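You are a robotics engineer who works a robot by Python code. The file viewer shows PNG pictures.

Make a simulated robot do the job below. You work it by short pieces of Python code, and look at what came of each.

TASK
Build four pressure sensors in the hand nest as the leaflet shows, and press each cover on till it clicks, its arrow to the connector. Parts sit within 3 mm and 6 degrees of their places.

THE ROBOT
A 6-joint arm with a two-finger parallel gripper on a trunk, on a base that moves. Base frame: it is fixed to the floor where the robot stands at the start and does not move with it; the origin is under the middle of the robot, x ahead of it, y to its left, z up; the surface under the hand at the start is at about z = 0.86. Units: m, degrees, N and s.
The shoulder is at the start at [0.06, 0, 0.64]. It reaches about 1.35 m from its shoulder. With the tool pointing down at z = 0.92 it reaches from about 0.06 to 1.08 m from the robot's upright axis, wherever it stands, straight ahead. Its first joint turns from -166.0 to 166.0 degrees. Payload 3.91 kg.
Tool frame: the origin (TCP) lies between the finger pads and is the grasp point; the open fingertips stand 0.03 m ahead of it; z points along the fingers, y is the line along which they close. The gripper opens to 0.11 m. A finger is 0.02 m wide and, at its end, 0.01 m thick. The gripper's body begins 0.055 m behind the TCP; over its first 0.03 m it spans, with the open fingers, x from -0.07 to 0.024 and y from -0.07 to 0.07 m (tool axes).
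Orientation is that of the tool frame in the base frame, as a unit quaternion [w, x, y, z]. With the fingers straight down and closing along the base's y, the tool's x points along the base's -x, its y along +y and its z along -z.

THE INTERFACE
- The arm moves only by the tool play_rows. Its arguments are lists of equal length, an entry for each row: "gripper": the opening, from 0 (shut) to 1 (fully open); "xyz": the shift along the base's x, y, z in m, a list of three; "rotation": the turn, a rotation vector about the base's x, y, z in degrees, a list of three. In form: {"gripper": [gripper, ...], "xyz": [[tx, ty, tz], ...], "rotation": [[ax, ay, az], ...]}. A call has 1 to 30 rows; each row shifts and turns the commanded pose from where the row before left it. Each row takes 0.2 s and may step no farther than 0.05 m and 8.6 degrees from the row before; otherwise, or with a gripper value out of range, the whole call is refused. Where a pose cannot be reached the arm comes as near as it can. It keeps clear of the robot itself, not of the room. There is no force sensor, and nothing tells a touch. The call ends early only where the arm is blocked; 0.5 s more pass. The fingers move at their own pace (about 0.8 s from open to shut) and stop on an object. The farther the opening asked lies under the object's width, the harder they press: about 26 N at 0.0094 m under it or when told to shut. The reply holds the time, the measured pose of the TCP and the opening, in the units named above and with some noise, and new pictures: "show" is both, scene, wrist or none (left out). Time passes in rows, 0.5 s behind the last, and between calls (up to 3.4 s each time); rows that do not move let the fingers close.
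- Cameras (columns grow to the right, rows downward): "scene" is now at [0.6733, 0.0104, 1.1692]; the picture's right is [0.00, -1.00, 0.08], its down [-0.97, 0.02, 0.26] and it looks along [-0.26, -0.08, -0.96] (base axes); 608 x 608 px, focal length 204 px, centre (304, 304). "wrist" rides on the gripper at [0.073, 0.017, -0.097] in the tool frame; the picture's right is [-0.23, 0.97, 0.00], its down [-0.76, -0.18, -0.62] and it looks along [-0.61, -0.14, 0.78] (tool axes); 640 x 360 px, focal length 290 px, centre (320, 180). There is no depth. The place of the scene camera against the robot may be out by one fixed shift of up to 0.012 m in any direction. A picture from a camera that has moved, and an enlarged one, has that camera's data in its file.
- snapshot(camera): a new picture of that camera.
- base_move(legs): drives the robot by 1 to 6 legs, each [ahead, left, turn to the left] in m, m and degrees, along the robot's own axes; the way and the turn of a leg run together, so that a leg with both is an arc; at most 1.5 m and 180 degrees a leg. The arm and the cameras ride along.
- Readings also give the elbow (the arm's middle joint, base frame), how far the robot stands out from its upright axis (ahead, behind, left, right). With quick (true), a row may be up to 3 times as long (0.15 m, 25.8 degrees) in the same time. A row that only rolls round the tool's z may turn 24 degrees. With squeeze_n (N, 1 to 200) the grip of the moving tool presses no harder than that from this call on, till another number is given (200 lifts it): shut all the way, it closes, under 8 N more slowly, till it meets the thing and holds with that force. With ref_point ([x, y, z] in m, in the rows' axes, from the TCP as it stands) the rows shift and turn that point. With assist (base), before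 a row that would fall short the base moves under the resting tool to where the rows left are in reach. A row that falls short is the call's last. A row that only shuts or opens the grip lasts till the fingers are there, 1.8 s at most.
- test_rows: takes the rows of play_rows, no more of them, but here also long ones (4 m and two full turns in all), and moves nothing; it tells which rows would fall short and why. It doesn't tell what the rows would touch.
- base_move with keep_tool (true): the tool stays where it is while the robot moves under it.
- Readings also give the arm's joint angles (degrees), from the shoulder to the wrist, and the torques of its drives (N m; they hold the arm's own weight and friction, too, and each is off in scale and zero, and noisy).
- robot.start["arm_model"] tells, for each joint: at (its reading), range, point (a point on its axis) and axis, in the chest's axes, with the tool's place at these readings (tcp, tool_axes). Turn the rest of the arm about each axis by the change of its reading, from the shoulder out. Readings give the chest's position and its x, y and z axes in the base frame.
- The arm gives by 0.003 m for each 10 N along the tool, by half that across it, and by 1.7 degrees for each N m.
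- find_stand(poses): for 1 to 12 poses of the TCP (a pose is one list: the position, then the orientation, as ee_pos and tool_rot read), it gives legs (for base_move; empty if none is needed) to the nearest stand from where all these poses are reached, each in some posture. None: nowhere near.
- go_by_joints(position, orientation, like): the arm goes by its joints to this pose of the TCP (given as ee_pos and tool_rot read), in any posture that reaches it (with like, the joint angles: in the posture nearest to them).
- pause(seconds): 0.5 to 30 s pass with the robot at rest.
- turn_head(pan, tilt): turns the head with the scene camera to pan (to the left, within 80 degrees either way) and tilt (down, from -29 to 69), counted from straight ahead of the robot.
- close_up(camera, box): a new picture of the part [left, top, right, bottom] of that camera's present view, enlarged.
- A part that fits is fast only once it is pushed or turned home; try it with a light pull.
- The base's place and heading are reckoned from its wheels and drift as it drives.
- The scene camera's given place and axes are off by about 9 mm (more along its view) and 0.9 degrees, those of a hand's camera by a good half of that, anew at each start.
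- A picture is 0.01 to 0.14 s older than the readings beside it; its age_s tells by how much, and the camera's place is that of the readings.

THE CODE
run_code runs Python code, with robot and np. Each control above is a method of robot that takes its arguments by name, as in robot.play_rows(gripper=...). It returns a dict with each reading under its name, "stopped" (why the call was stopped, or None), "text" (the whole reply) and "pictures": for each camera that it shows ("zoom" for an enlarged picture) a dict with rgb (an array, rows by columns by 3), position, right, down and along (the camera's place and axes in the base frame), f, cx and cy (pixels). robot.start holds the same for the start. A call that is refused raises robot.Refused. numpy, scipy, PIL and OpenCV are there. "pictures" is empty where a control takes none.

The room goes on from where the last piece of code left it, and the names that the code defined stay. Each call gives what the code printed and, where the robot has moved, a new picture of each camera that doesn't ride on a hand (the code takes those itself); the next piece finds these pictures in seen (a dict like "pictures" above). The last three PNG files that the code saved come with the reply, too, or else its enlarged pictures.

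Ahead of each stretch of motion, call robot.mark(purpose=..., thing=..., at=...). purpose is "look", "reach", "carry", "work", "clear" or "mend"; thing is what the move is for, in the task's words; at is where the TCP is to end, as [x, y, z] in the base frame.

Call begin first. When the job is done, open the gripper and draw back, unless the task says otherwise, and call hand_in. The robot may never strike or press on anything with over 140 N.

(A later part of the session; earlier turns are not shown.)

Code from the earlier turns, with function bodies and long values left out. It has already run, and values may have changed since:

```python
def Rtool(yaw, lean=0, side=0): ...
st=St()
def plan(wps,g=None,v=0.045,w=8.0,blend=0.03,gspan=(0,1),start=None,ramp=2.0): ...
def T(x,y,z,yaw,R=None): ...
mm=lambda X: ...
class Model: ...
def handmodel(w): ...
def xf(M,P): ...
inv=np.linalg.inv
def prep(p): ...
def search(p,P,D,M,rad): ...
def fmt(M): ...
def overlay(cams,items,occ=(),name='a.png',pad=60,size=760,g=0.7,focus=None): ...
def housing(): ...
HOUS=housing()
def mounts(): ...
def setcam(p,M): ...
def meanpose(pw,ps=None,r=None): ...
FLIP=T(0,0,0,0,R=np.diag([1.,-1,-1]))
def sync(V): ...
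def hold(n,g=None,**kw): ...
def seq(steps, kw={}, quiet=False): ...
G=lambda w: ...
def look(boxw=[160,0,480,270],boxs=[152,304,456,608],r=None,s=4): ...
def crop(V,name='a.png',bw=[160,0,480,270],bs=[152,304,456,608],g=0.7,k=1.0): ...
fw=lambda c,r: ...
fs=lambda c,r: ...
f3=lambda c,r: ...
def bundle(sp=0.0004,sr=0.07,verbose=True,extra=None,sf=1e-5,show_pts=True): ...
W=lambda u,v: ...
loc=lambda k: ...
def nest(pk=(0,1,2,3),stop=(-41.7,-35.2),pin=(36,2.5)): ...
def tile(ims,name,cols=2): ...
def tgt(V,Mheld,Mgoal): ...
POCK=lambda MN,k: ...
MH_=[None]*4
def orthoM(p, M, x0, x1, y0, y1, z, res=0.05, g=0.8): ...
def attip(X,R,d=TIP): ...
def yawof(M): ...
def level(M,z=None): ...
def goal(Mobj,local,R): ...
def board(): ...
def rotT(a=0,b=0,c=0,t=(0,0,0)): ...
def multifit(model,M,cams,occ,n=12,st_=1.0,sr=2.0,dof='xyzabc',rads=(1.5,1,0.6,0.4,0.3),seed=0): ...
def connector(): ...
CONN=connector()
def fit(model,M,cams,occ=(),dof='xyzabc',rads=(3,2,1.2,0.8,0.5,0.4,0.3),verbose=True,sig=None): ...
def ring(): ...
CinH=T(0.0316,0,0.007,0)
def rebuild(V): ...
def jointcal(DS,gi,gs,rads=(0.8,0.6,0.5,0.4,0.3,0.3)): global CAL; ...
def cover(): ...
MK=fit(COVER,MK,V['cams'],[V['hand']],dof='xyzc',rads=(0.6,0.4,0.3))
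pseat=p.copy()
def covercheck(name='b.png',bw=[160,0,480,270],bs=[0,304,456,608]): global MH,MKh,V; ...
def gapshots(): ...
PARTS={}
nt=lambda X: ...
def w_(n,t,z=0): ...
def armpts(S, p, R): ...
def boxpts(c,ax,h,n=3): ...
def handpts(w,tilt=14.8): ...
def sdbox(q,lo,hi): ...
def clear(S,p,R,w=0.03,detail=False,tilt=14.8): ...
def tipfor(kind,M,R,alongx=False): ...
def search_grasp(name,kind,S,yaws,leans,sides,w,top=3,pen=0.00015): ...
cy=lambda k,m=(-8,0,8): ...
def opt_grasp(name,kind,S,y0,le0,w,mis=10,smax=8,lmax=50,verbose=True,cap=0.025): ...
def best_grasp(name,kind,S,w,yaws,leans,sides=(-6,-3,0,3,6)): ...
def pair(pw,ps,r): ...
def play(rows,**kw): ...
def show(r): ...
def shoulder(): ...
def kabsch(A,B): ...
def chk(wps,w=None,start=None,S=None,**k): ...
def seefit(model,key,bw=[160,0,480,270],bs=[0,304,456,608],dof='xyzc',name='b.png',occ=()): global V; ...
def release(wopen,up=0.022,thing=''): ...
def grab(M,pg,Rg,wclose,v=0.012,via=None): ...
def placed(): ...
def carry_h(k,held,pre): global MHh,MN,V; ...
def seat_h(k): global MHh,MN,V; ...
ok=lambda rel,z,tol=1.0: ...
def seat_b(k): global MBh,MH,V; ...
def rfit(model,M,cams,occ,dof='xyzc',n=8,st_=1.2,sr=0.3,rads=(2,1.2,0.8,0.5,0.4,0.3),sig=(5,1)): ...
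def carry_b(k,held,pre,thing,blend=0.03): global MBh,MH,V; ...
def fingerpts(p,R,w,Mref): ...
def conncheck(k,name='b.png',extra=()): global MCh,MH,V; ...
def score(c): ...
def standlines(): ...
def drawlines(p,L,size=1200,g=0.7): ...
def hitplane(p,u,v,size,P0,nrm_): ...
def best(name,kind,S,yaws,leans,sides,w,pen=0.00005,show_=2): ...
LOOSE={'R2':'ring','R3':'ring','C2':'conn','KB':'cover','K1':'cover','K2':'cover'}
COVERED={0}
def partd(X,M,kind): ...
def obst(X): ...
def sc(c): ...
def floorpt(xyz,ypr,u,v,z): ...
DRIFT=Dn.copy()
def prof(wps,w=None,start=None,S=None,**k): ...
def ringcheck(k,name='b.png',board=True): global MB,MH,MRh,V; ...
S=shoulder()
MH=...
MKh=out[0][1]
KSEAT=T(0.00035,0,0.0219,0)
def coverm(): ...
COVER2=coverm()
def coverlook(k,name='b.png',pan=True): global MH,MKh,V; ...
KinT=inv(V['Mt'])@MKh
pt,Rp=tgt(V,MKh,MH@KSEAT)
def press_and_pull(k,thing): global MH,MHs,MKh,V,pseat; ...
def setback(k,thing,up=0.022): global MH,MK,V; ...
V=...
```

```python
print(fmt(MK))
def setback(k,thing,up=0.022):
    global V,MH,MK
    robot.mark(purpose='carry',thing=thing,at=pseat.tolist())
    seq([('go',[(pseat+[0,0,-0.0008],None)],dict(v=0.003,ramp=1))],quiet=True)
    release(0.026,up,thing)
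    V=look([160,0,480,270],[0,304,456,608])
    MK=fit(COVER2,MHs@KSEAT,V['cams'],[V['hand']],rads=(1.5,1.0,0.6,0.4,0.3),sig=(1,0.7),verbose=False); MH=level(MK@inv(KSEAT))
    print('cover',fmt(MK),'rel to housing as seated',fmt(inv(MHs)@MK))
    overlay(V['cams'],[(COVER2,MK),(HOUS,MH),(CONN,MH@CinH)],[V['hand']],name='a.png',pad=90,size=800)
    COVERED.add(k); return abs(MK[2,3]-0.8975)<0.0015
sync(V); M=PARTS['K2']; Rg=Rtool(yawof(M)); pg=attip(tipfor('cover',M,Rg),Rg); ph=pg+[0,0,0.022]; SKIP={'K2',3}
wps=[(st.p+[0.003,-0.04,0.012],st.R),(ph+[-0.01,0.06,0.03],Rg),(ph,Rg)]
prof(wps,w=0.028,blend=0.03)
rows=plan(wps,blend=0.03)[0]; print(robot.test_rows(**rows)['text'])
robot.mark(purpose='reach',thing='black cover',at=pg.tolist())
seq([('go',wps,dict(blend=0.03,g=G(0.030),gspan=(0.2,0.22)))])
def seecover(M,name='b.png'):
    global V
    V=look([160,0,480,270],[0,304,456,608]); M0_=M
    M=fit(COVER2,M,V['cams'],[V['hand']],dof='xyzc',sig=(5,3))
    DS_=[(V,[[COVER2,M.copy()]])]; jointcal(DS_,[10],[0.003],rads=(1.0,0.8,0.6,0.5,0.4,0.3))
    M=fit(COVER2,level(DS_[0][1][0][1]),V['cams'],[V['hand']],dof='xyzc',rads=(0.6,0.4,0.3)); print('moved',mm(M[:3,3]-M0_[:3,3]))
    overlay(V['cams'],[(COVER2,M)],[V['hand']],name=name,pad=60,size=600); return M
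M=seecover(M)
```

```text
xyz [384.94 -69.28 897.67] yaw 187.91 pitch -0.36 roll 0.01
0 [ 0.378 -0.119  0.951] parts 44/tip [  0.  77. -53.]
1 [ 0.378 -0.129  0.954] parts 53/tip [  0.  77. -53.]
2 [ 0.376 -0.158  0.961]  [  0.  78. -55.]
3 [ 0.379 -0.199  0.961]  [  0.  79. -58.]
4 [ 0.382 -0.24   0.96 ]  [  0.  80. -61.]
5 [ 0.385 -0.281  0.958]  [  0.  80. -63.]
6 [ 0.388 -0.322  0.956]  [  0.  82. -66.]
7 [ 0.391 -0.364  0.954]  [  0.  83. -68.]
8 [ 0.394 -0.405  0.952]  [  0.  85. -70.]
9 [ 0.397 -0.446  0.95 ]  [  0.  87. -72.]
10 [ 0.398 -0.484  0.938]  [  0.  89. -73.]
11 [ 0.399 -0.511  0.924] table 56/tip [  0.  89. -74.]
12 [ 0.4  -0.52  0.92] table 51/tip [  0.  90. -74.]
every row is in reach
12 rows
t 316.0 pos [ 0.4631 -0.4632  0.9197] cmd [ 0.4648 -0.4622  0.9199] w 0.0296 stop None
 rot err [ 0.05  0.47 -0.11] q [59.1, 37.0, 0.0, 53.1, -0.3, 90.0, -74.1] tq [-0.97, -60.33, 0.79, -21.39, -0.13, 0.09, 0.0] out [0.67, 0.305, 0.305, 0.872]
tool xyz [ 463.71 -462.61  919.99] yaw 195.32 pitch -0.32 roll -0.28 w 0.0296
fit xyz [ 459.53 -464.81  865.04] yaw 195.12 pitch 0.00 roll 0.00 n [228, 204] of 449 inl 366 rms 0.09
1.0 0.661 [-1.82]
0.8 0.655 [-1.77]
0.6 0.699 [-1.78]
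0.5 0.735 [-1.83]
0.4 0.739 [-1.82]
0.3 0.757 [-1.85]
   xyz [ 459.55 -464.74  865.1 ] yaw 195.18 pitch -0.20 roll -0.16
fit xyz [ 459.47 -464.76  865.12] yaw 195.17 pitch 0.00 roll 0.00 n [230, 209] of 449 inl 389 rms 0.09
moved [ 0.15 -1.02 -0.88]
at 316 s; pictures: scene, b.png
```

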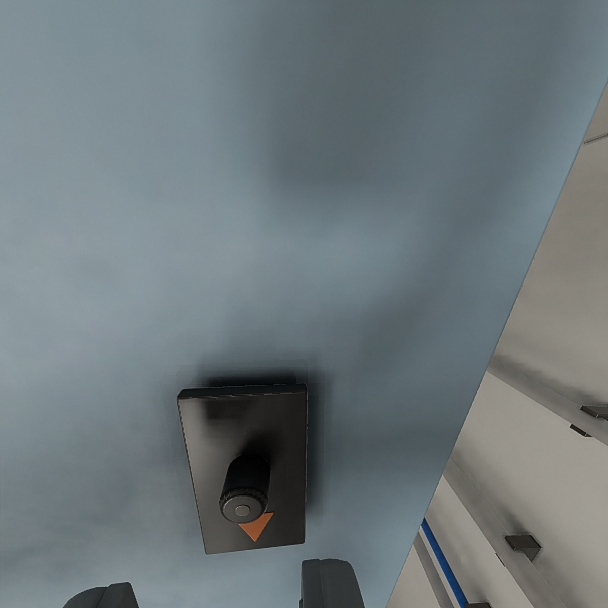

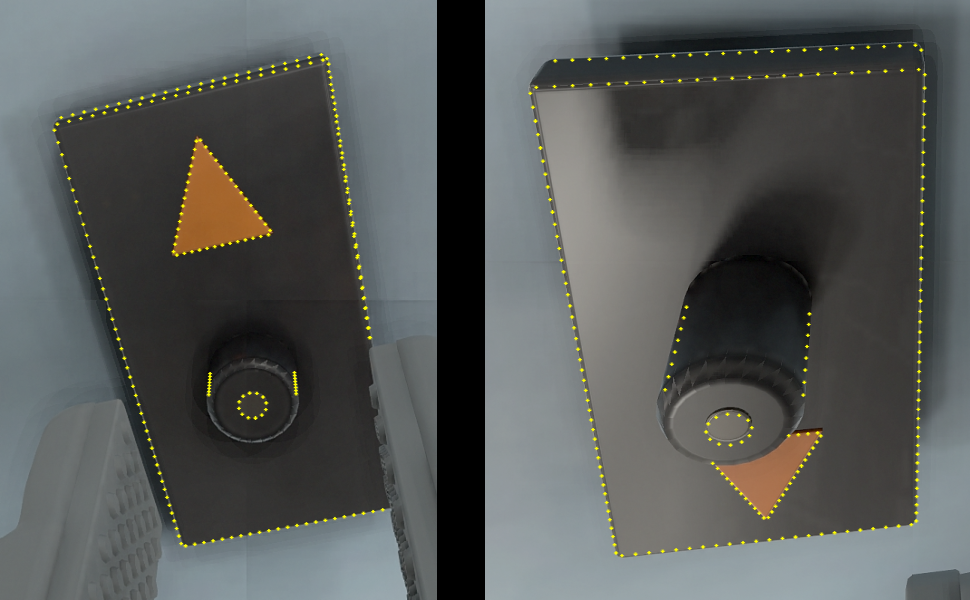

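```python
Rg=Rtool(yawof(M)); pg=attip(tipfor('cover',M,Rg),Rg)
robot.mark(purpose='reach',thing='black cover',at=pg.tolist())
held=grab(M,pg,Rg,0.0)
V=look([160,0,480,270],[0,304,456,608])
out=[]; rg=np.random.default_rng(0)
for i in range(10):
    F=fit(COVER2,V['Mt']@held@rotT(0,0,rg.normal()*0.7,t=rg.normal(size=3)*[0.5,0.5,0.5]),V['cams'],[V['hand']],dof='xyzc',rads=(1.2,0.8,0.5,0.3),verbose=False); out.append((fit.score,F))
out.sort(key=lambda o:-o[0]); MKh=out[0][1]; ih=inv(V['Mt']@FLIP)@MKh; print(out[0][0],'in hand',fmt(ih))
overlay(V['cams'],[(COVER2,MKh)],[V['hand']],name='a.png',pad=60,size=600)
if out[0][0]>0.7 and abs(ih[2,3]+0.0319)<0.0015:
    sync(V); KinT=inv(V['Mt'])@MKh; LOOSE.pop('K2')
    k=1; pt,Rp=tgt(V,MKh,MH_[k]@KSEAT); ph2=pt+[0,0,0.016]; SKIP={k}
    wps=[(st.p+[-0.002,0.012,0.03],st.R),(w_(0.385,-0.30,0.975),None),(w_(0.378,-0.02,0.975),Rp),(ph2+[0,-0.004,0.008],Rp),(ph2,Rp)]
    prof(wps,w=0.012,blend=0.025)
    robot.mark(purpose='carry',thing='black cover',at=pt.tolist())
    seq([('go',wps,dict(blend=0.025))])
    coverlook(1)
```

```text
5 rows
t 317.6 pos [ 0.4649 -0.4631  0.8965] cmd [ 0.465  -0.4633  0.897 ] w 0.0116 stop None
 rot err [-0.21 -0.14  0.12] q [59.1, 36.8, 0.0, 55.7, 0.0, 87.1, -74.2] tq [0.53, -58.64, 0.64, -20.26, -0.04, -0.19, -0.05] out [0.671, 0.305, 0.305, 0.872]
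tool xyz [ 465.3  -463.32  896.85] yaw 195.30 pitch 0.10 roll 0.03 w 0.0116
0.8968253968253969 in hand xyz [  5.72  -0.04 -31.53] yaw 359.75 pitch 0.00 roll 0.00
0 [ 0.4   -0.521  0.897] table 28/tip [  0.  87. -74.]
1 [ 0.4   -0.517  0.906] table 38/tip [  0.  88. -74.]
2 [ 0.399 -0.499  0.928] table 59/tip [  0.  89. -74.]
3 [ 0.396 -0.458  0.938]  [  0.  87. -73.]
4 [ 0.393 -0.416  0.948]  [  0.  85. -72.]
5 [ 0.39  -0.375  0.958]  [  0.  84. -71.]
6 [ 0.387 -0.333  0.967]  [  0.  83. -69.]
7 [ 0.385 -0.291  0.975]  [  0.  83. -68.]
8 [ 0.384 -0.248  0.975]  [  0.  82. -65.]
9 [ 0.383 -0.206  0.975]  [  0.  81. -62.]
10 [ 0.382 -0.163  0.975] parts 43/tip [  0.  80. -59.]
11 [ 0.38  -0.12   0.975] parts 37/tip [  0.  80. -55.]
12 [ 0.379 -0.077  0.975] parts 42/tip [  0.  80. -51.]
13 [ 0.378 -0.034  0.975] parts 51/tip [  0.  80. -47.]
14 [0.378 0.006 0.965] parts 41/tip [  0.  79. -44.]
15 [0.377 0.033 0.952] parts 44/tip [  0.  78. -41.]
16 [0.378 0.041 0.945] parts 46/tip [ -0.  77. -41.]
16 rows
t 321.1 pos [0.3697 0.0907 0.946 ] cmd [0.3688 0.0902 0.945 ] w 0.0116 stop None
 rot err [-0.21 -0.24  0.11] q [33.3, -11.9, 0.0, 114.8, -0.2, 76.8, -40.8] tq [-0.6, -13.22, 0.55, -21.08, -0.05, 0.07, -0.11] out [0.575, 0.305, 0.305, 0.32]
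tool xyz [368.79  90.87 945.53] yaw 187.85 pitch 0.18 roll 0.20 w 0.0116
fit xyz [362.93  90.09 914.06] yaw 187.72 pitch -0.36 roll 0.01 n [175, 76] of 253 inl 201 rms 0.09
rfit xyz [363.97  90.63 875.62] yaw 187.62 pitch 0.00 roll 0.00 [0.77, 0.77, 0.76, 0.76, 0.76, 0.57, 0.57, 0.45]
fit xyz [332.66  86.35 882.62] yaw 187.61 pitch 0.00 roll 0.00 n [39, 0] of 39 inl 38 rms 0.07
in hand xyz [  6.    -0.14 -31.45] yaw 359.87 pitch -0.55 roll -0.19
cover rel xyz [ 1.1   0.4  38.44] yaw 0.10 pitch -0.36 roll 0.01
conn rel xyz [31.6   0.09  7.  ] yaw 359.99 pitch 0.00 roll 0.00
at 321 s; pictures: scene, a.png, b.png
```

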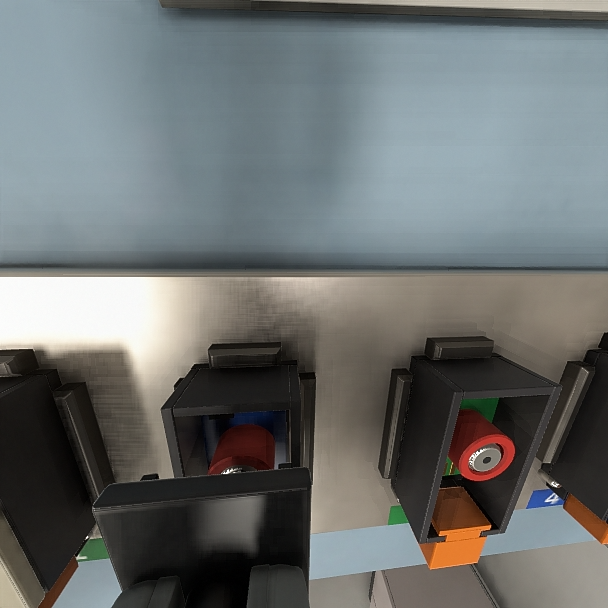

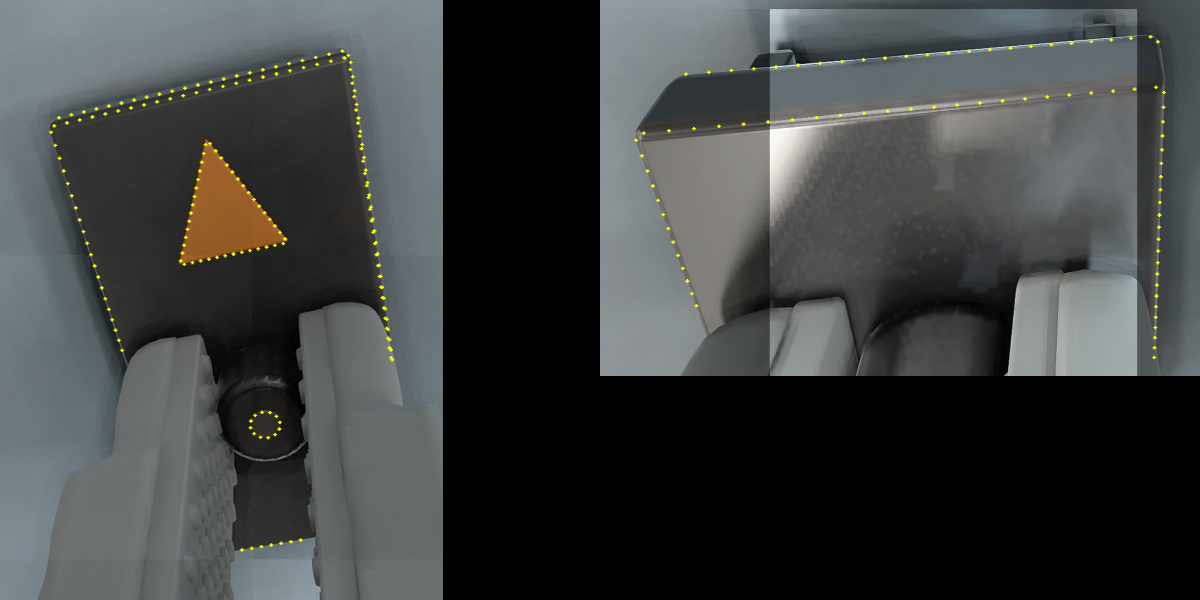

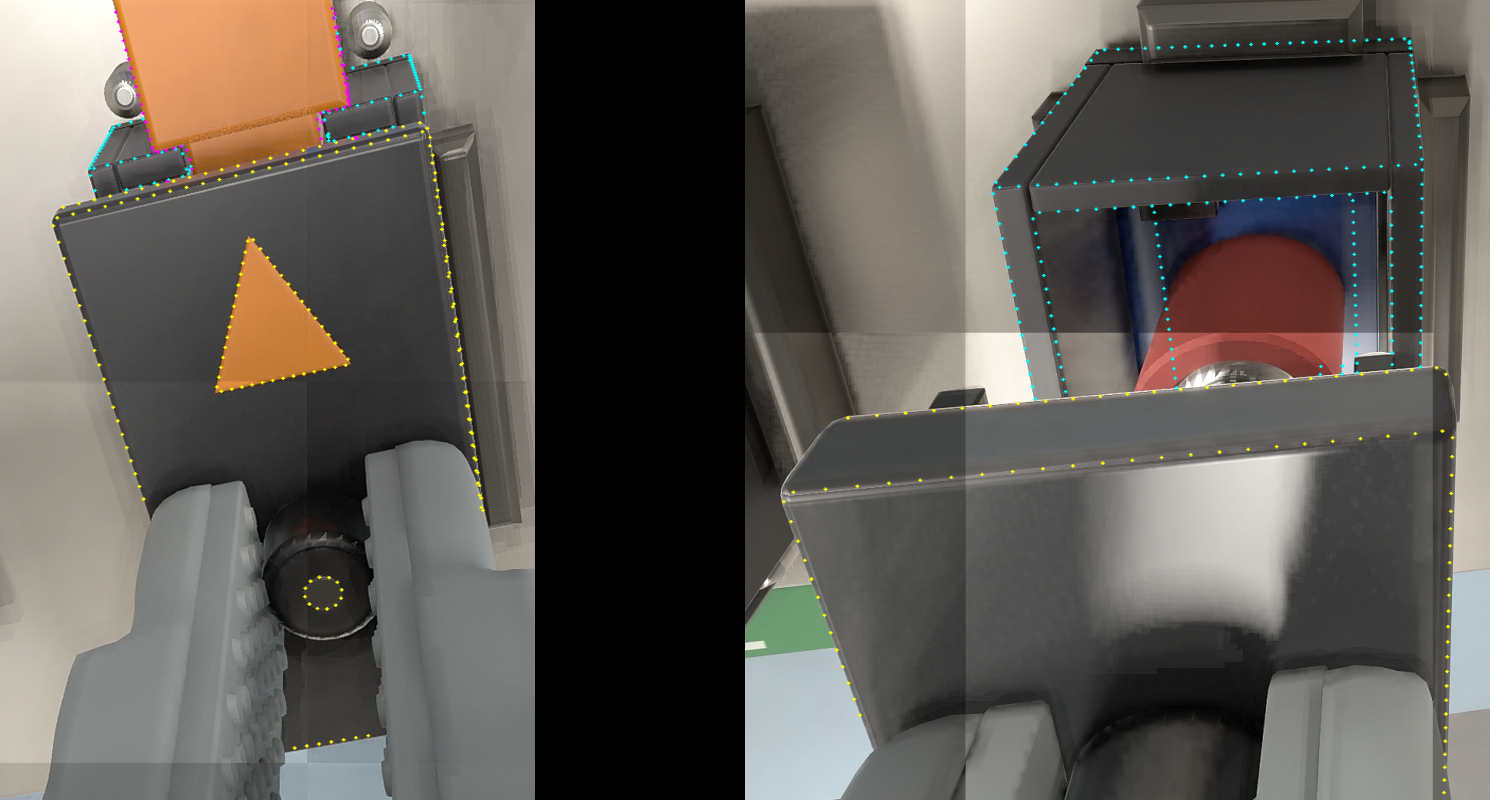

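```python
MH_[1]=MH; KinT=inv(V['Mt'])@MKh
pt,Rp=tgt(V,MKh,MH@KSEAT@T(0.0001,0,0,0)); sync(V)
robot.mark(purpose='carry',thing='black cover',at=pt.tolist())
seq([('go',[(pt+[0,0,0.0075],Rp)],dict(v=0.006,ramp=1,w=3)),('go',[(pt+[0,0,-0.0003],Rp)],dict(v=0.003,ramp=1))])
coverlook(1)
```

```text
7 rows
t 323.1 pos [0.3685 0.09   0.929 ] cmd [0.3692 0.0913 0.9287] w 0.0116 stop None
 rot err [-0.1   0.32  0.06] q [33.2, -11.6, 0.0, 116.2, -0.2, 75.0, -40.7] tq [-1.11, -10.63, 0.28, -18.96, 0.68, -0.25, -0.03] out [0.575, 0.305, 0.305, 0.32]
tool xyz [368.84  90.8  929.06] yaw 187.80 pitch 0.20 roll 0.18 w 0.0116
fit xyz [362.85  90.06 897.72] yaw 187.67 pitch -0.87 roll -0.13 n [171, 77] of 253 inl 219 rms 0.09
rfit xyz [363.44  90.01 878.55] yaw 187.53 pitch 0.00 roll 0.00 [0.76, 0.73, 0.73, 0.72, 0.72, 0.72, 0.63, 0.49]
fit xyz [332.1   85.95 885.55] yaw 187.39 pitch 0.00 roll 0.00 n [29, 0] of 39 inl 26 rms 0.12
in hand xyz [  6.14  -0.17 -31.32] yaw 359.87 pitch -1.08 roll -0.31
cover rel xyz [ 0.57 -0.12 19.17] yaw 0.14 pitch -0.87 roll -0.13
conn rel xyz [31.6  -0.09  7.  ] yaw 359.86 pitch 0.00 roll 0.00
at 323 s; pictures: scene, b.png
```

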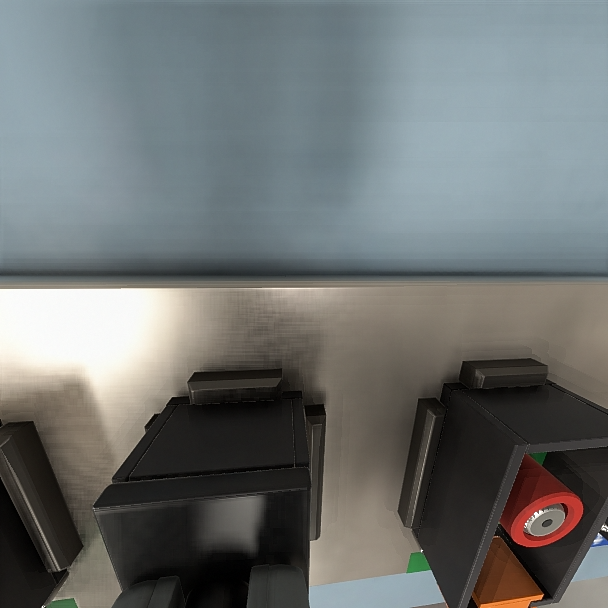

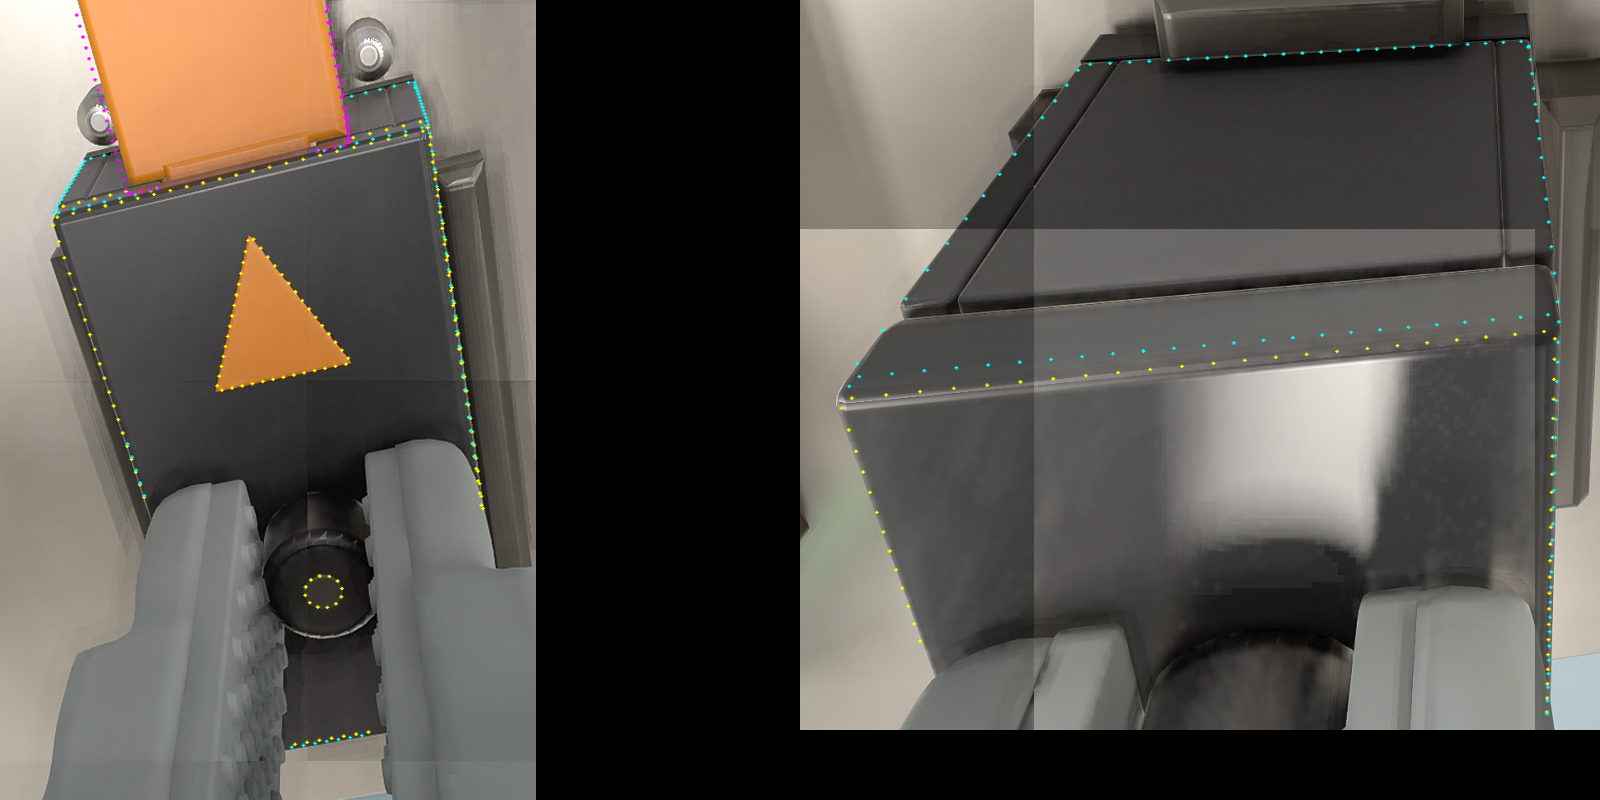

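```python
MH=level(MH,0.8757)
press_and_pull(1,'black cover')
```

```text
8 rows
t 324.8 pos [0.3684 0.0903 0.9287] cmd [0.3692 0.0913 0.9137] w 0.0116 stop None
 rot err [-0.31  0.08  0.05] q [33.2, -11.6, 0.0, 116.3, -0.1, 74.7, -40.7] tq [-1.7, 4.93, -0.06, 2.52, 0.61, 0.1, -0.09] out [0.574, 0.305, 0.305, 0.32]
force about 33 N sank [-0.81 -1.06 -0.04]
5 rows
t 326.3 pos [0.3697 0.0906 0.9337] cmd [0.3692 0.0913 0.9335] w 0.0116 stop None
 rot err [-0.11  0.55 -0.07] q [33.1, -11.6, 0.0, 115.9, -0.2, 75.5, -40.6] tq [-1.15, -14.69, -0.22, -23.51, 0.73, -0.44, 0.01] out [0.576, 0.305, 0.305, 0.32]
tool xyz [369.72  91.11 933.  ] yaw 187.74 pitch 0.06 roll 0.19 w 0.0116
fit xyz [363.7   90.35 901.67] yaw 187.57 pitch -1.04 roll -0.05 n [173, 76] of 253 inl 198 rms 0.08
hanging score 0.69 housing rose [0.64 0.16 4.76] cover rel xyz [ 0.74 -0.25 21.2 ] yaw 360.00 pitch 0.00 roll -0.00
left score 0.54 housing rose [0.81 0.17 1.33] cover rel xyz [ 0.53 -0.23 24.64] yaw 0.03 pitch -1.04 roll -0.05
at 326 s; pictures: scene, b.png
```

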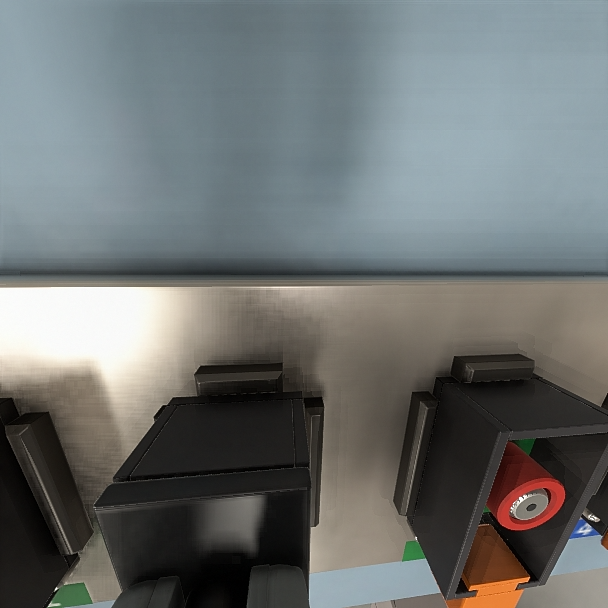

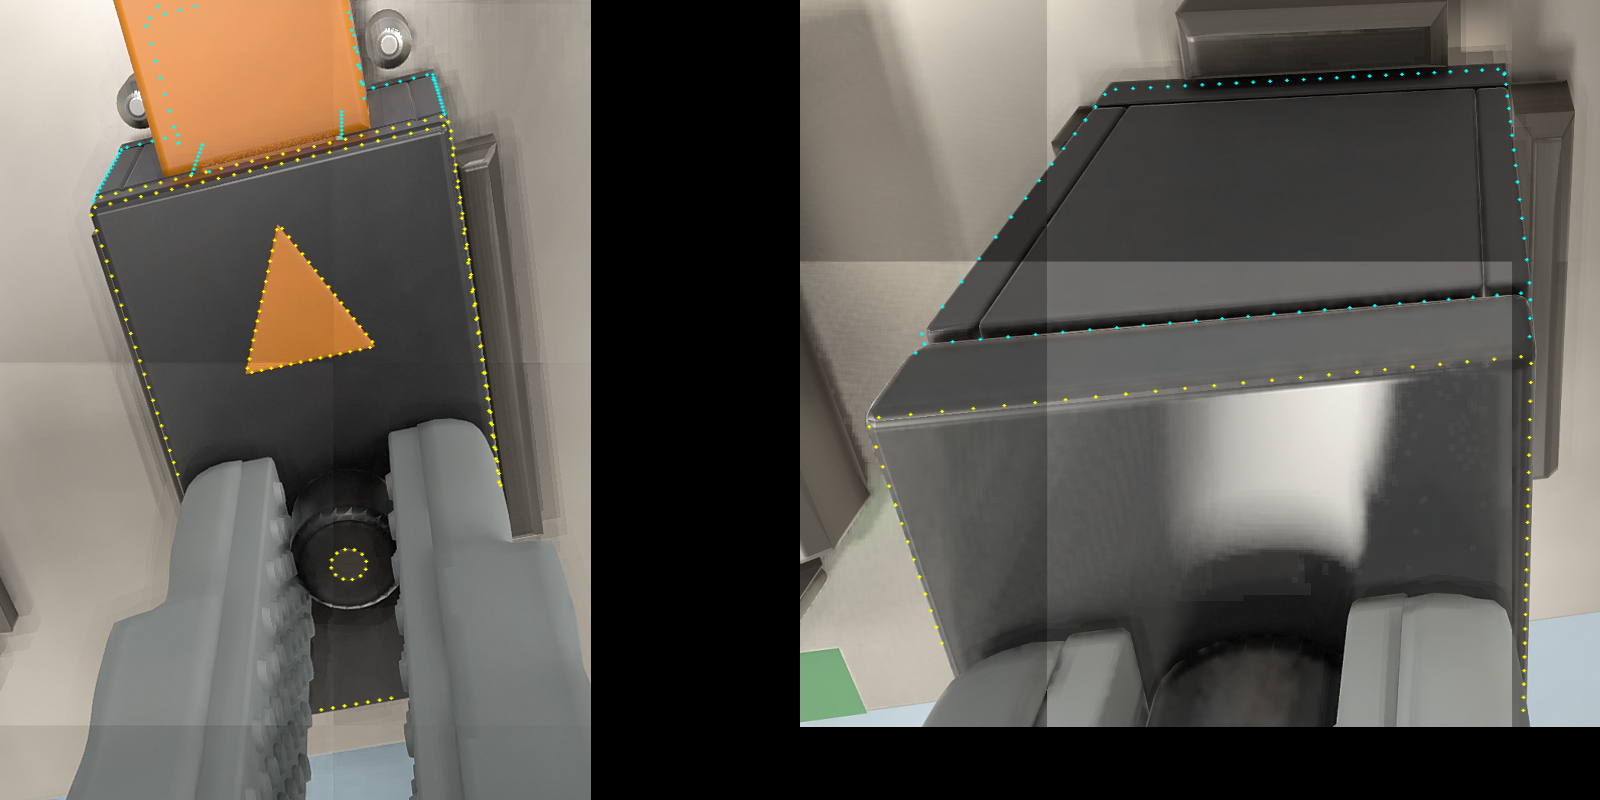

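```python
okk=setback(1,'black cover'); print(okk)
sync(V); M=PARTS['KB_r']; M=T(M[0,3],M[1,3],0.8655,90.5); Rg=Rtool(97.6,0,-6.5); pg=goal(M,(-5.7,0,5.7),Rg); ph=pg-Rg[:,2]*0.022; SKIP={'KB',1}
print(nt(pg),clear(S,pg,Rg,0.028,True),clear(S,ph,Rg,0.028,True))
wps=[(st.p+[0.02,0.03,0.02],Rtool(183)),(w_(0.50,0.20,0.975),Rtool(155,0,-2)),(w_(0.70,0.225,0.96),Rtool(108,0,-6.5)),(ph+w_(-0.008,0.02,0.018),Rg),(ph,Rg)]
prof(wps,w=0.028,blend=0.03,ramp=2.5)
```

```text
tool xyz [370.1   91.96 949.85] yaw 187.78 pitch 0.44 roll 0.21 w 0.0257
cover xyz [363.58  90.77 897.46] yaw 187.70 pitch -0.30 roll 0.09 rel to housing as seated xyz [-0.24 -0.73 21.76] yaw 0.17 pitch -0.30 roll 0.09
True
[0.7862 0.1413 0.899 ] (0.0098, {'board': (0.0519, 'fore'), 'rib': (0.0806, 'head'), 'wall': (0.0098, 'body'), 'table': (0.0278, 'tip'), 'foot': (0.0641, 'head'), 'parts': (0.1927, 'upper')}, array([ 2., 70., 74.]), np.float64(0.898)) (0.0123, {'board': (0.0523, 'fore'), 'rib': (0.0838, 'head'), 'wall': (0.0123, 'body'), 'table': (0.0496, 'tip'), 'foot': (0.0809, 'head'), 'parts': (0.1956, 'upper')}, array([ 2., 72., 74.]), np.float64(0.908))
0 [0.379 0.042 0.95 ] parts 41/tip [  0.  77. -41.]
1 [0.384 0.048 0.954] parts 40/tip [  0.  78. -39.]
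2 [0.399 0.065 0.965] parts 37/tip [  0.  79. -33.]
3 [0.425 0.099 0.971] board 57/head parts 45/tip [  0.  80. -21.]
4 [0.451 0.134 0.972] board 45/head parts 53/tip [ 1. 80. -8.]
5 [0.478 0.17  0.974] board 42/head [ 2. 80.  4.]
6 [0.505 0.198 0.974] board 49/head [ 2. 79. 16.]
7 [0.538 0.205 0.972] board 38/head [ 2. 78. 25.]
8 [0.571 0.209 0.97 ] board 26/head [ 3. 77. 34.]
9 [0.605 0.213 0.967] board 18/head [ 3. 76. 43.]
10 [0.638 0.217 0.965] board 19/head [ 3. 75. 52.]
11 [0.671 0.221 0.962] board 30/head [ 3. 74. 60.]
12 [0.704 0.219 0.958] board 42/head [ 2. 73. 68.]
13 [0.738 0.193 0.95 ] board 58/head wall 57/body [ 2. 73. 72.]
14 [0.769 0.165 0.939] wall 26/body [ 2. 73. 75.]
15 [0.781 0.147 0.926] board 58/fore wall 15/body table 55/tip [ 2. 72. 74.]
16 [0.784 0.141 0.921] board 52/fore wall 12/body table 50/tip [ 2. 72. 74.]
at 329 s; pictures: scene, a.png
```

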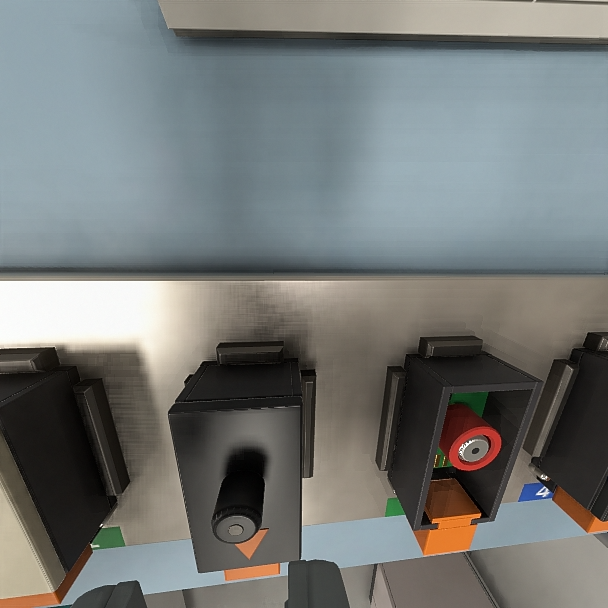

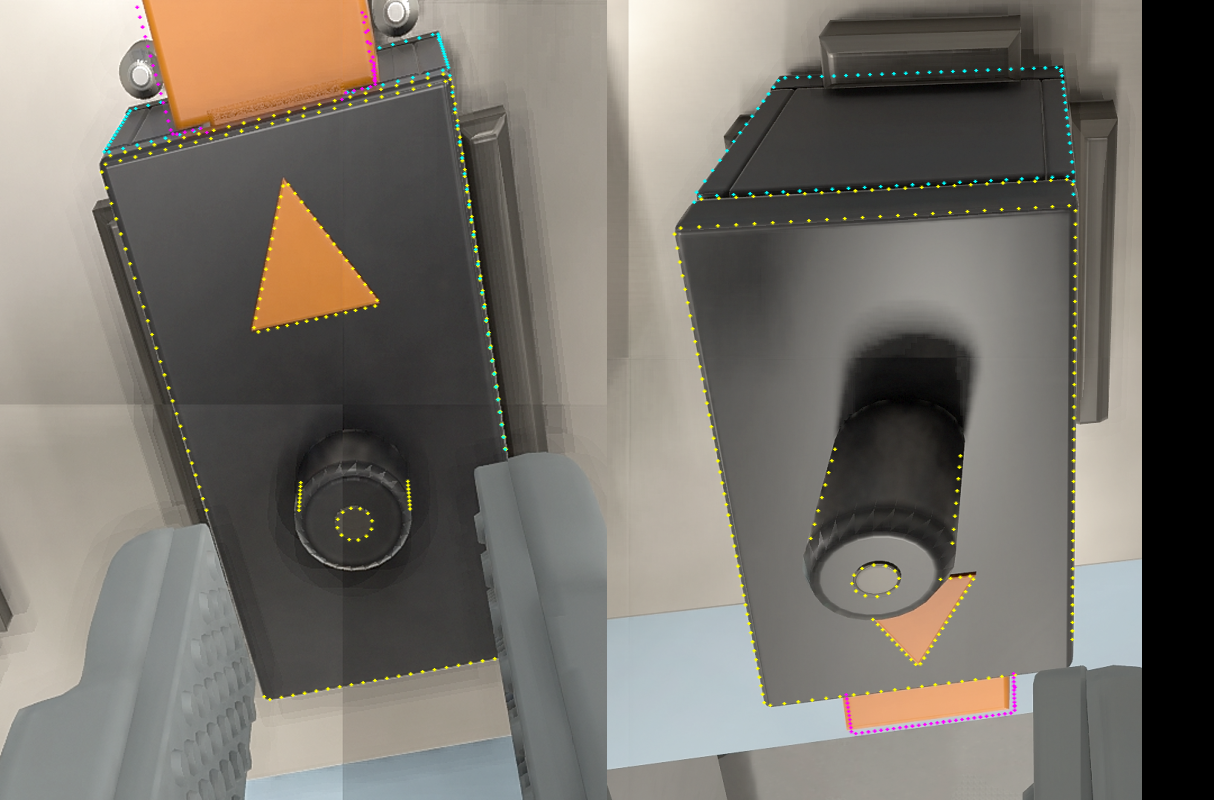

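```python
wps=[(st.p+[0.015,0.03,0.022],Rtool(183)),(w_(0.49,0.215,0.975),Rtool(155,0,-2)),(w_(0.69,0.25,0.96),Rtool(110,0,-6.5)),(ph+w_(-0.010,0.02,0.018),Rg),(ph,Rg)]
prof(wps,w=0.028,blend=0.03,ramp=2.5)
if chk(wps,w=0.028,blend=0.03,ramp=2.5)>0.011:
    robot.mark(purpose='reach',thing='cream cover',at=pg.tolist())
    seq([('go',wps,dict(blend=0.03,ramp=2.5))])
    M=seecover(M)
```

```text
0 [0.379 0.042 0.95 ] parts 41/tip [  0.  77. -41.]
1 [0.383 0.048 0.954] parts 40/tip [  0.  78. -39.]
2 [0.395 0.066 0.967] parts 37/tip [  0.  79. -33.]
3 [0.417 0.101 0.972] parts 43/tip [  0.  80. -21.]
4 [0.44  0.136 0.973] board 54/head parts 48/tip [  1.  80. -10.]
5 [0.463 0.172 0.974] board 54/head [ 1. 80.  2.]
6 [0.486 0.206 0.975]  [ 2. 79. 13.]
7 [0.517 0.22  0.973]  [ 2. 78. 23.]
8 [0.55  0.226 0.97 ] board 49/head [ 3. 77. 32.]
9 [0.584 0.231 0.968] board 41/head [ 3. 76. 41.]
10 [0.617 0.237 0.966] board 40/head [ 3. 75. 49.]
11 [0.651 0.243 0.963] board 45/head [ 3. 74. 58.]
12 [0.684 0.246 0.96 ] board 54/head [ 3. 73. 66.]
13 [0.713 0.225 0.954] board 52/head [ 2. 73. 70.]
14 [0.742 0.195 0.947] wall 53/body [ 2. 73. 72.]
15 [0.769 0.165 0.938] wall 27/body [ 2. 73. 75.]
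16 [0.781 0.147 0.926] board 57/fore wall 15/body table 55/tip [ 2. 72. 74.]
17 [0.784 0.141 0.921] board 52/fore wall 12/body table 50/tip [ 2. 72. 74.]
 path 17 rows; worst at 17.0 (0.0123, {'board': (0.0522, 'fore'), 'rib': (0.0838, 'head'), 'wall': (0.0123, 'body'), 'table': (0.0496, 'tip'), 'foot': (0.0809, 'head'), 'parts': (0.196, 'upper')}, array([ 2., 72., 74.]), np.float64(0.91))
17 rows
t 332.7 pos [0.7571 0.2433 0.9217] cmd [0.7582 0.2437 0.9209] w 0.0257 stop None
 rot err [0.25 0.09 0.36] q [8.3, 16.9, 0.0, 84.6, 2.2, 72.2, 73.5] tq [-0.03, -43.47, -0.06, -21.77, -0.32, -0.14, -0.05] out [0.894, 0.305, 0.305, 0.305]
tool xyz [756.85 243.47 921.22] yaw 97.99 pitch -0.21 roll -6.51 w 0.0257
fit xyz [764.48 250.15 866.05] yaw 90.72 pitch 0.00 roll 0.00 n [201, 175] of 479 inl 281 rms 0.10
1.0 0.431 [6.68]
0.8 0.477 [6.28]
0.6 0.531 [5.83]
0.5 0.573 [5.36]
0.4 0.608 [4.58]
0.3 0.672 [3.94]
   xyz [764.32 250.15 865.58] yaw 90.29 pitch -0.59 roll -0.01
fit xyz [764.33 250.12 865.93] yaw 90.36 pitch 0.00 roll 0.00 n [222, 205] of 477 inl 314 rms 0.10
moved [ 0.62 -0.03  0.43]
at 333 s; pictures: scene, b.png
```

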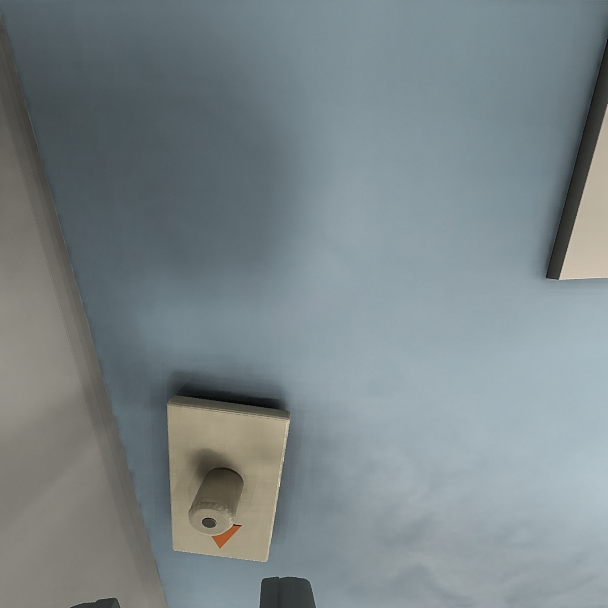

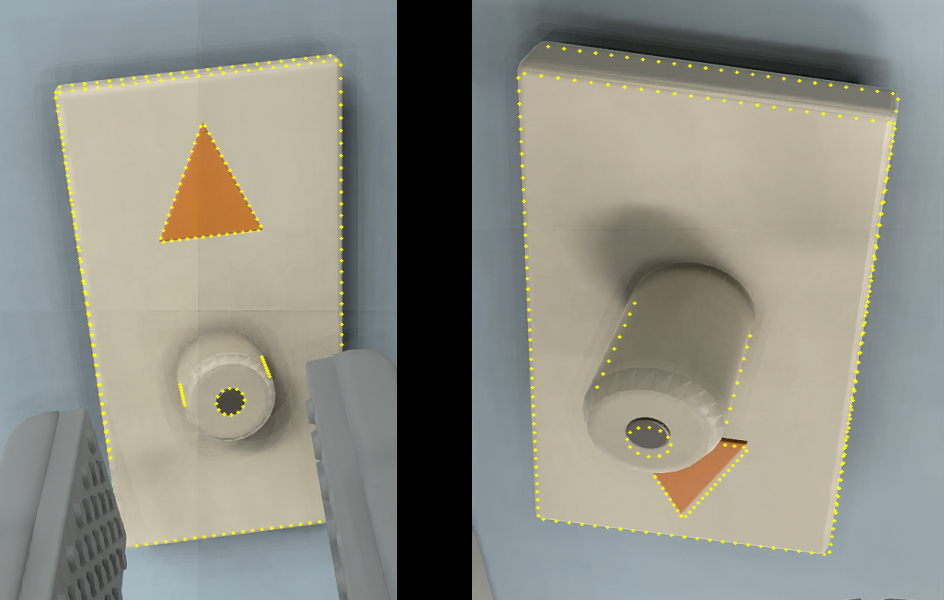

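```python
M=level(M,0.8656); pg=goal(M,(-5.7,-0.3,5.7),Rg); print(clear(S,pg,Rg,0.026,True))
robot.mark(purpose='reach',thing='cream cover',at=pg.tolist())
held=grab(M,pg,Rg,0.0,via=[])
V=look([160,0,480,270],[0,304,456,608])
out=[]; rg=np.random.default_rng(0)
for i in range(24):
    F=fit(COVER2,V['Mt']@held@rotT(rg.uniform(-7,1),0,rg.normal()*1.5,t=rg.normal(size=3)*[0.5,0.5,0.6]+[0,0,0.7]),V['cams'],[V['hand']],dof='xyzabc',rads=(1.5,1.2,0.8,0.5,0.3),sig=(2,2),verbose=False); out.append((fit.score,F))
out.sort(key=lambda o:-o[0])
for s_,F in out[:5]: print('%.2f'%s_,fmt(F),'| in hand',fmt(inv(V['Mt']@FLIP)@F))
MKh=out[0][1]
overlay(V['cams'],[(COVER2,MKh)],[V['hand']],name='a.png',pad=60,size=750)
```

```text
(0.0089, {'board': (0.052, 'fore'), 'rib': (0.0813, 'head'), 'wall': (0.0089, 'body'), 'table': (0.028, 'tip'), 'foot': (0.0648, 'head'), 'parts': (0.1922, 'upper')}, array([ 2., 70., 74.]), np.float64(0.899))
5 rows
t 334.5 pos [0.7605 0.243  0.8995] cmd [0.7615 0.244  0.8991] w 0.0114 stop None
 rot err [-0.12  0.16 -0.23] q [8.0, 17.7, 0.0, 85.8, 1.6, 70.3, 74.2] tq [-0.32, -41.25, 0.8, -19.89, -0.09, -0.1, -0.1] out [0.899, 0.305, 0.305, 0.305]
tool xyz [761.09 244.16 899.2 ] yaw 97.45 pitch 0.26 roll -6.37 w 0.0114
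0.95 xyz [764.6  250.33 866.58] yaw 88.87 pitch -1.06 roll -4.01 | in hand xyz [  5.81  -0.64 -32.86] yaw 351.32 pitch -0.36 roll 2.32
0.94 xyz [764.6  250.34 866.59] yaw 88.85 pitch -1.07 roll -4.15 | in hand xyz [  5.81  -0.64 -32.86] yaw 351.31 pitch -0.36 roll 2.18
0.94 xyz [764.6  250.33 866.57] yaw 88.86 pitch -1.03 roll -4.17 | in hand xyz [  5.8   -0.64 -32.88] yaw 351.32 pitch -0.33 roll 2.17
0.94 xyz [764.6  250.34 866.59] yaw 88.86 pitch -1.09 roll -4.05 | in hand xyz [  5.82  -0.64 -32.85] yaw 351.31 pitch -0.39 roll 2.28
0.94 xyz [764.6  250.34 866.58] yaw 88.87 pitch -1.05 roll -4.17 | in hand xyz [  5.81  -0.65 -32.86] yaw 351.33 pitch -0.35 roll 2.17
at 335 s; pictures: scene, a.png
```

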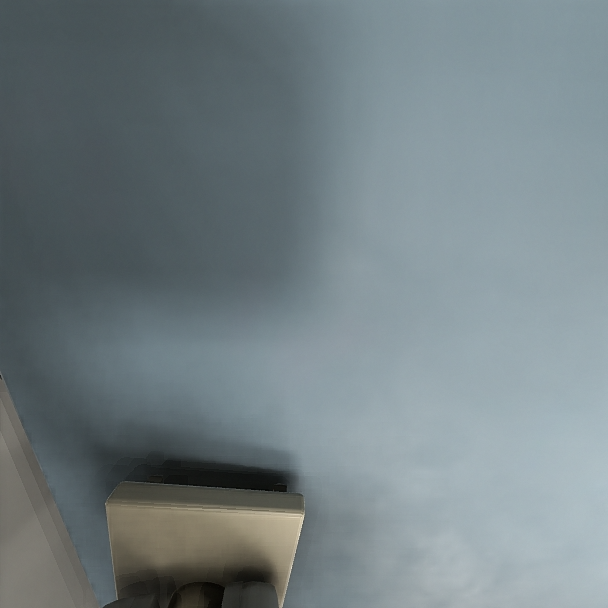

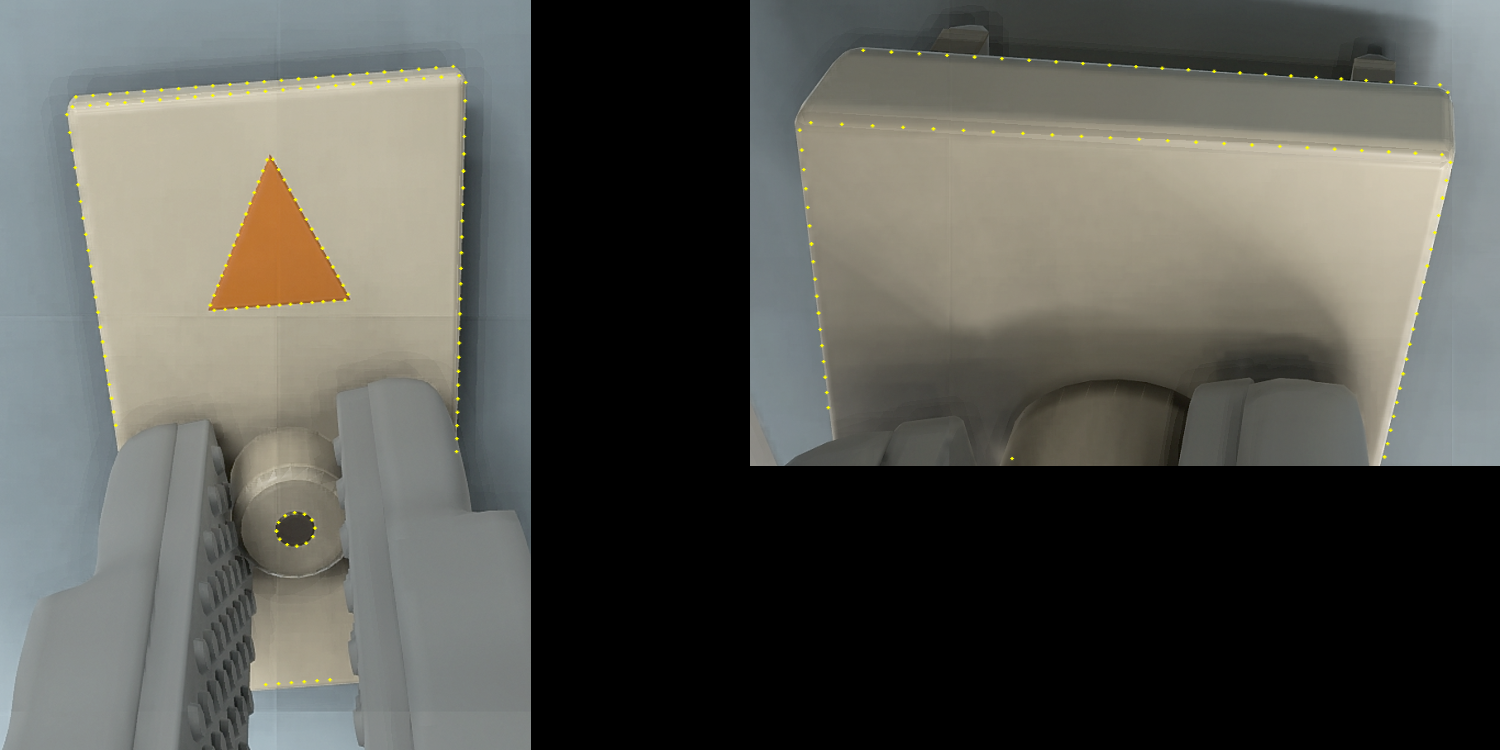

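```python
sync(V); KinT=inv(V['Mt'])@MKh; LOOSE.pop('KB')
k=2; pt,Rp=tgt(V,MKh,MH_[k]@KSEAT); ph2=pt+[0,0,0.016]; SKIP={k}; print(fmt(T(*pt,0,R=Rp)@FLIP),clear(S,pt,Rp,0.012,True))
wps=[(st.p-st.R[:,2]*0.018,Rg),(ph+w_(-0.012,0.02,0.02),Rg),(w_(0.69,0.25,0.96),Rtool(110,0,-6.5)),(w_(0.48,0.215,0.98),Rtool(155,0,-3)),(w_(0.385,0.04,0.98),Rtool(190,0,-2)),(ph2+[0,0.006,0.018],Rp),(ph2,Rp)]
prof(wps,w=0.012,blend=0.025,ramp=2.5)
if chk(wps,w=0.012,blend=0.025,ramp=2.5)>0.008:
    robot.mark(purpose='carry',thing='cream cover',at=pt.tolist())
    seq([('go',wps,dict(blend=0.025,ramp=2.5))])
    coverlook(2)
```

```text
xyz [379.76  10.33 929.88] yaw 196.14 pitch 0.70 roll -2.24 (0.0417, {'board': (0.0767, 'head'), 'rib': (0.083, 'head'), 'wall': (0.3473, 'head'), 'table': (0.0605, 'tip'), 'foot': (0.0941, 'head'), 'parts': (0.0417, 'tip')}, array([  2.,  76., -57.]), np.float64(0.727))
0 [0.787 0.141 0.899] board 53/fore wall 9/body table 29/tip [ 2. 70. 74.]
1 [0.786 0.142 0.907] board 53/fore wall 10/body table 36/tip [ 2. 71. 74.]
2 [0.779 0.151 0.927] wall 17/body table 57/tip [ 2. 72. 75.]
3 [0.755 0.179 0.945] wall 40/body [ 2. 73. 74.]
4 [0.726 0.211 0.952] board 54/head [ 2. 73. 71.]
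5 [0.697 0.241 0.958] board 54/head [ 2. 73. 68.]
6 [0.663 0.245 0.963] board 48/head [ 3. 73. 61.]
7 [0.626 0.239 0.966] board 41/head [ 3. 74. 52.]
8 [0.59  0.233 0.97 ] board 41/head [ 3. 75. 43.]
9 [0.554 0.227 0.973] board 50/head [ 3. 77. 34.]
10 [0.518 0.221 0.976]  [ 3. 78. 25.]
11 [0.483 0.212 0.98 ]  [ 3. 80. 15.]
12 [0.46  0.178 0.98 ]  [ 3. 80.  2.]
13 [0.439 0.14  0.98 ] board 59/head parts 55/tip [  3.  81. -10.]
14 [0.418 0.101 0.98 ] parts 50/tip [  2.  81. -23.]
15 [0.398 0.063 0.98 ] parts 41/tip [  2.  82. -36.]
16 [0.384 0.023 0.976] parts 39/tip [  2.  81. -47.]
17 [ 0.38  -0.019  0.966] parts 47/tip [  2.  80. -54.]
18 [ 0.378 -0.037  0.953] parts 48/tip [  2.  79. -57.]
19 [ 0.378 -0.04   0.946] parts 46/tip [  2.  78. -57.]
 path 19 rows; worst at 0.0 (0.0091, {'board': (0.053, 'fore'), 'rib': (0.0814, 'head'), 'wall': (0.0091, 'body'), 'table': (0.0289, 'tip'), 'foot': (0.0648, 'head'), 'parts': (0.1925, 'upper')}, array([ 2., 70., 74.]), np.float64(0.898))
19 rows
t 338.9 pos [0.381  0.0086 0.9468] cmd [0.3798 0.0103 0.9459] w 0.0114 stop None
 rot err [ 0.19  0.06 -0.28] q [40.9, -5.6, 0.0, 108.9, 2.1, 78.3, -57.0] tq [-0.5, -19.61, 0.46, -20.91, 0.08, -0.02, -0.11] out [0.588, 0.305, 0.305, 0.415]
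tool xyz [380.24   8.78 946.19] yaw 195.85 pitch 0.80 roll -2.57 w 0.0114
fit xyz [374.58   9.77 913.44] yaw 185.93 pitch -0.08 roll -1.30 n [147, 78] of 229 inl 206 rms 0.08
rfit xyz [374.21   9.97 875.29] yaw 187.44 pitch 0.00 roll 0.00 [0.77, 0.77, 0.76, 0.58, 0.53, 0.51, 0.43, 0.36]
fit xyz [342.76   5.58 882.29] yaw 187.51 pitch 0.00 roll 0.00 n [49, 0] of 51 inl 47 rms 0.07
in hand xyz [  5.63  -1.03 -32.75] yaw 350.05 pitch -0.43 roll 1.36
cover rel xyz [-0.34  0.24 38.15] yaw 358.49 pitch -0.08 roll -1.30
conn rel xyz [31.75  0.28  7.  ] yaw 0.06 pitch 0.00 roll 0.00
at 339 s; pictures: scene, b.png
```

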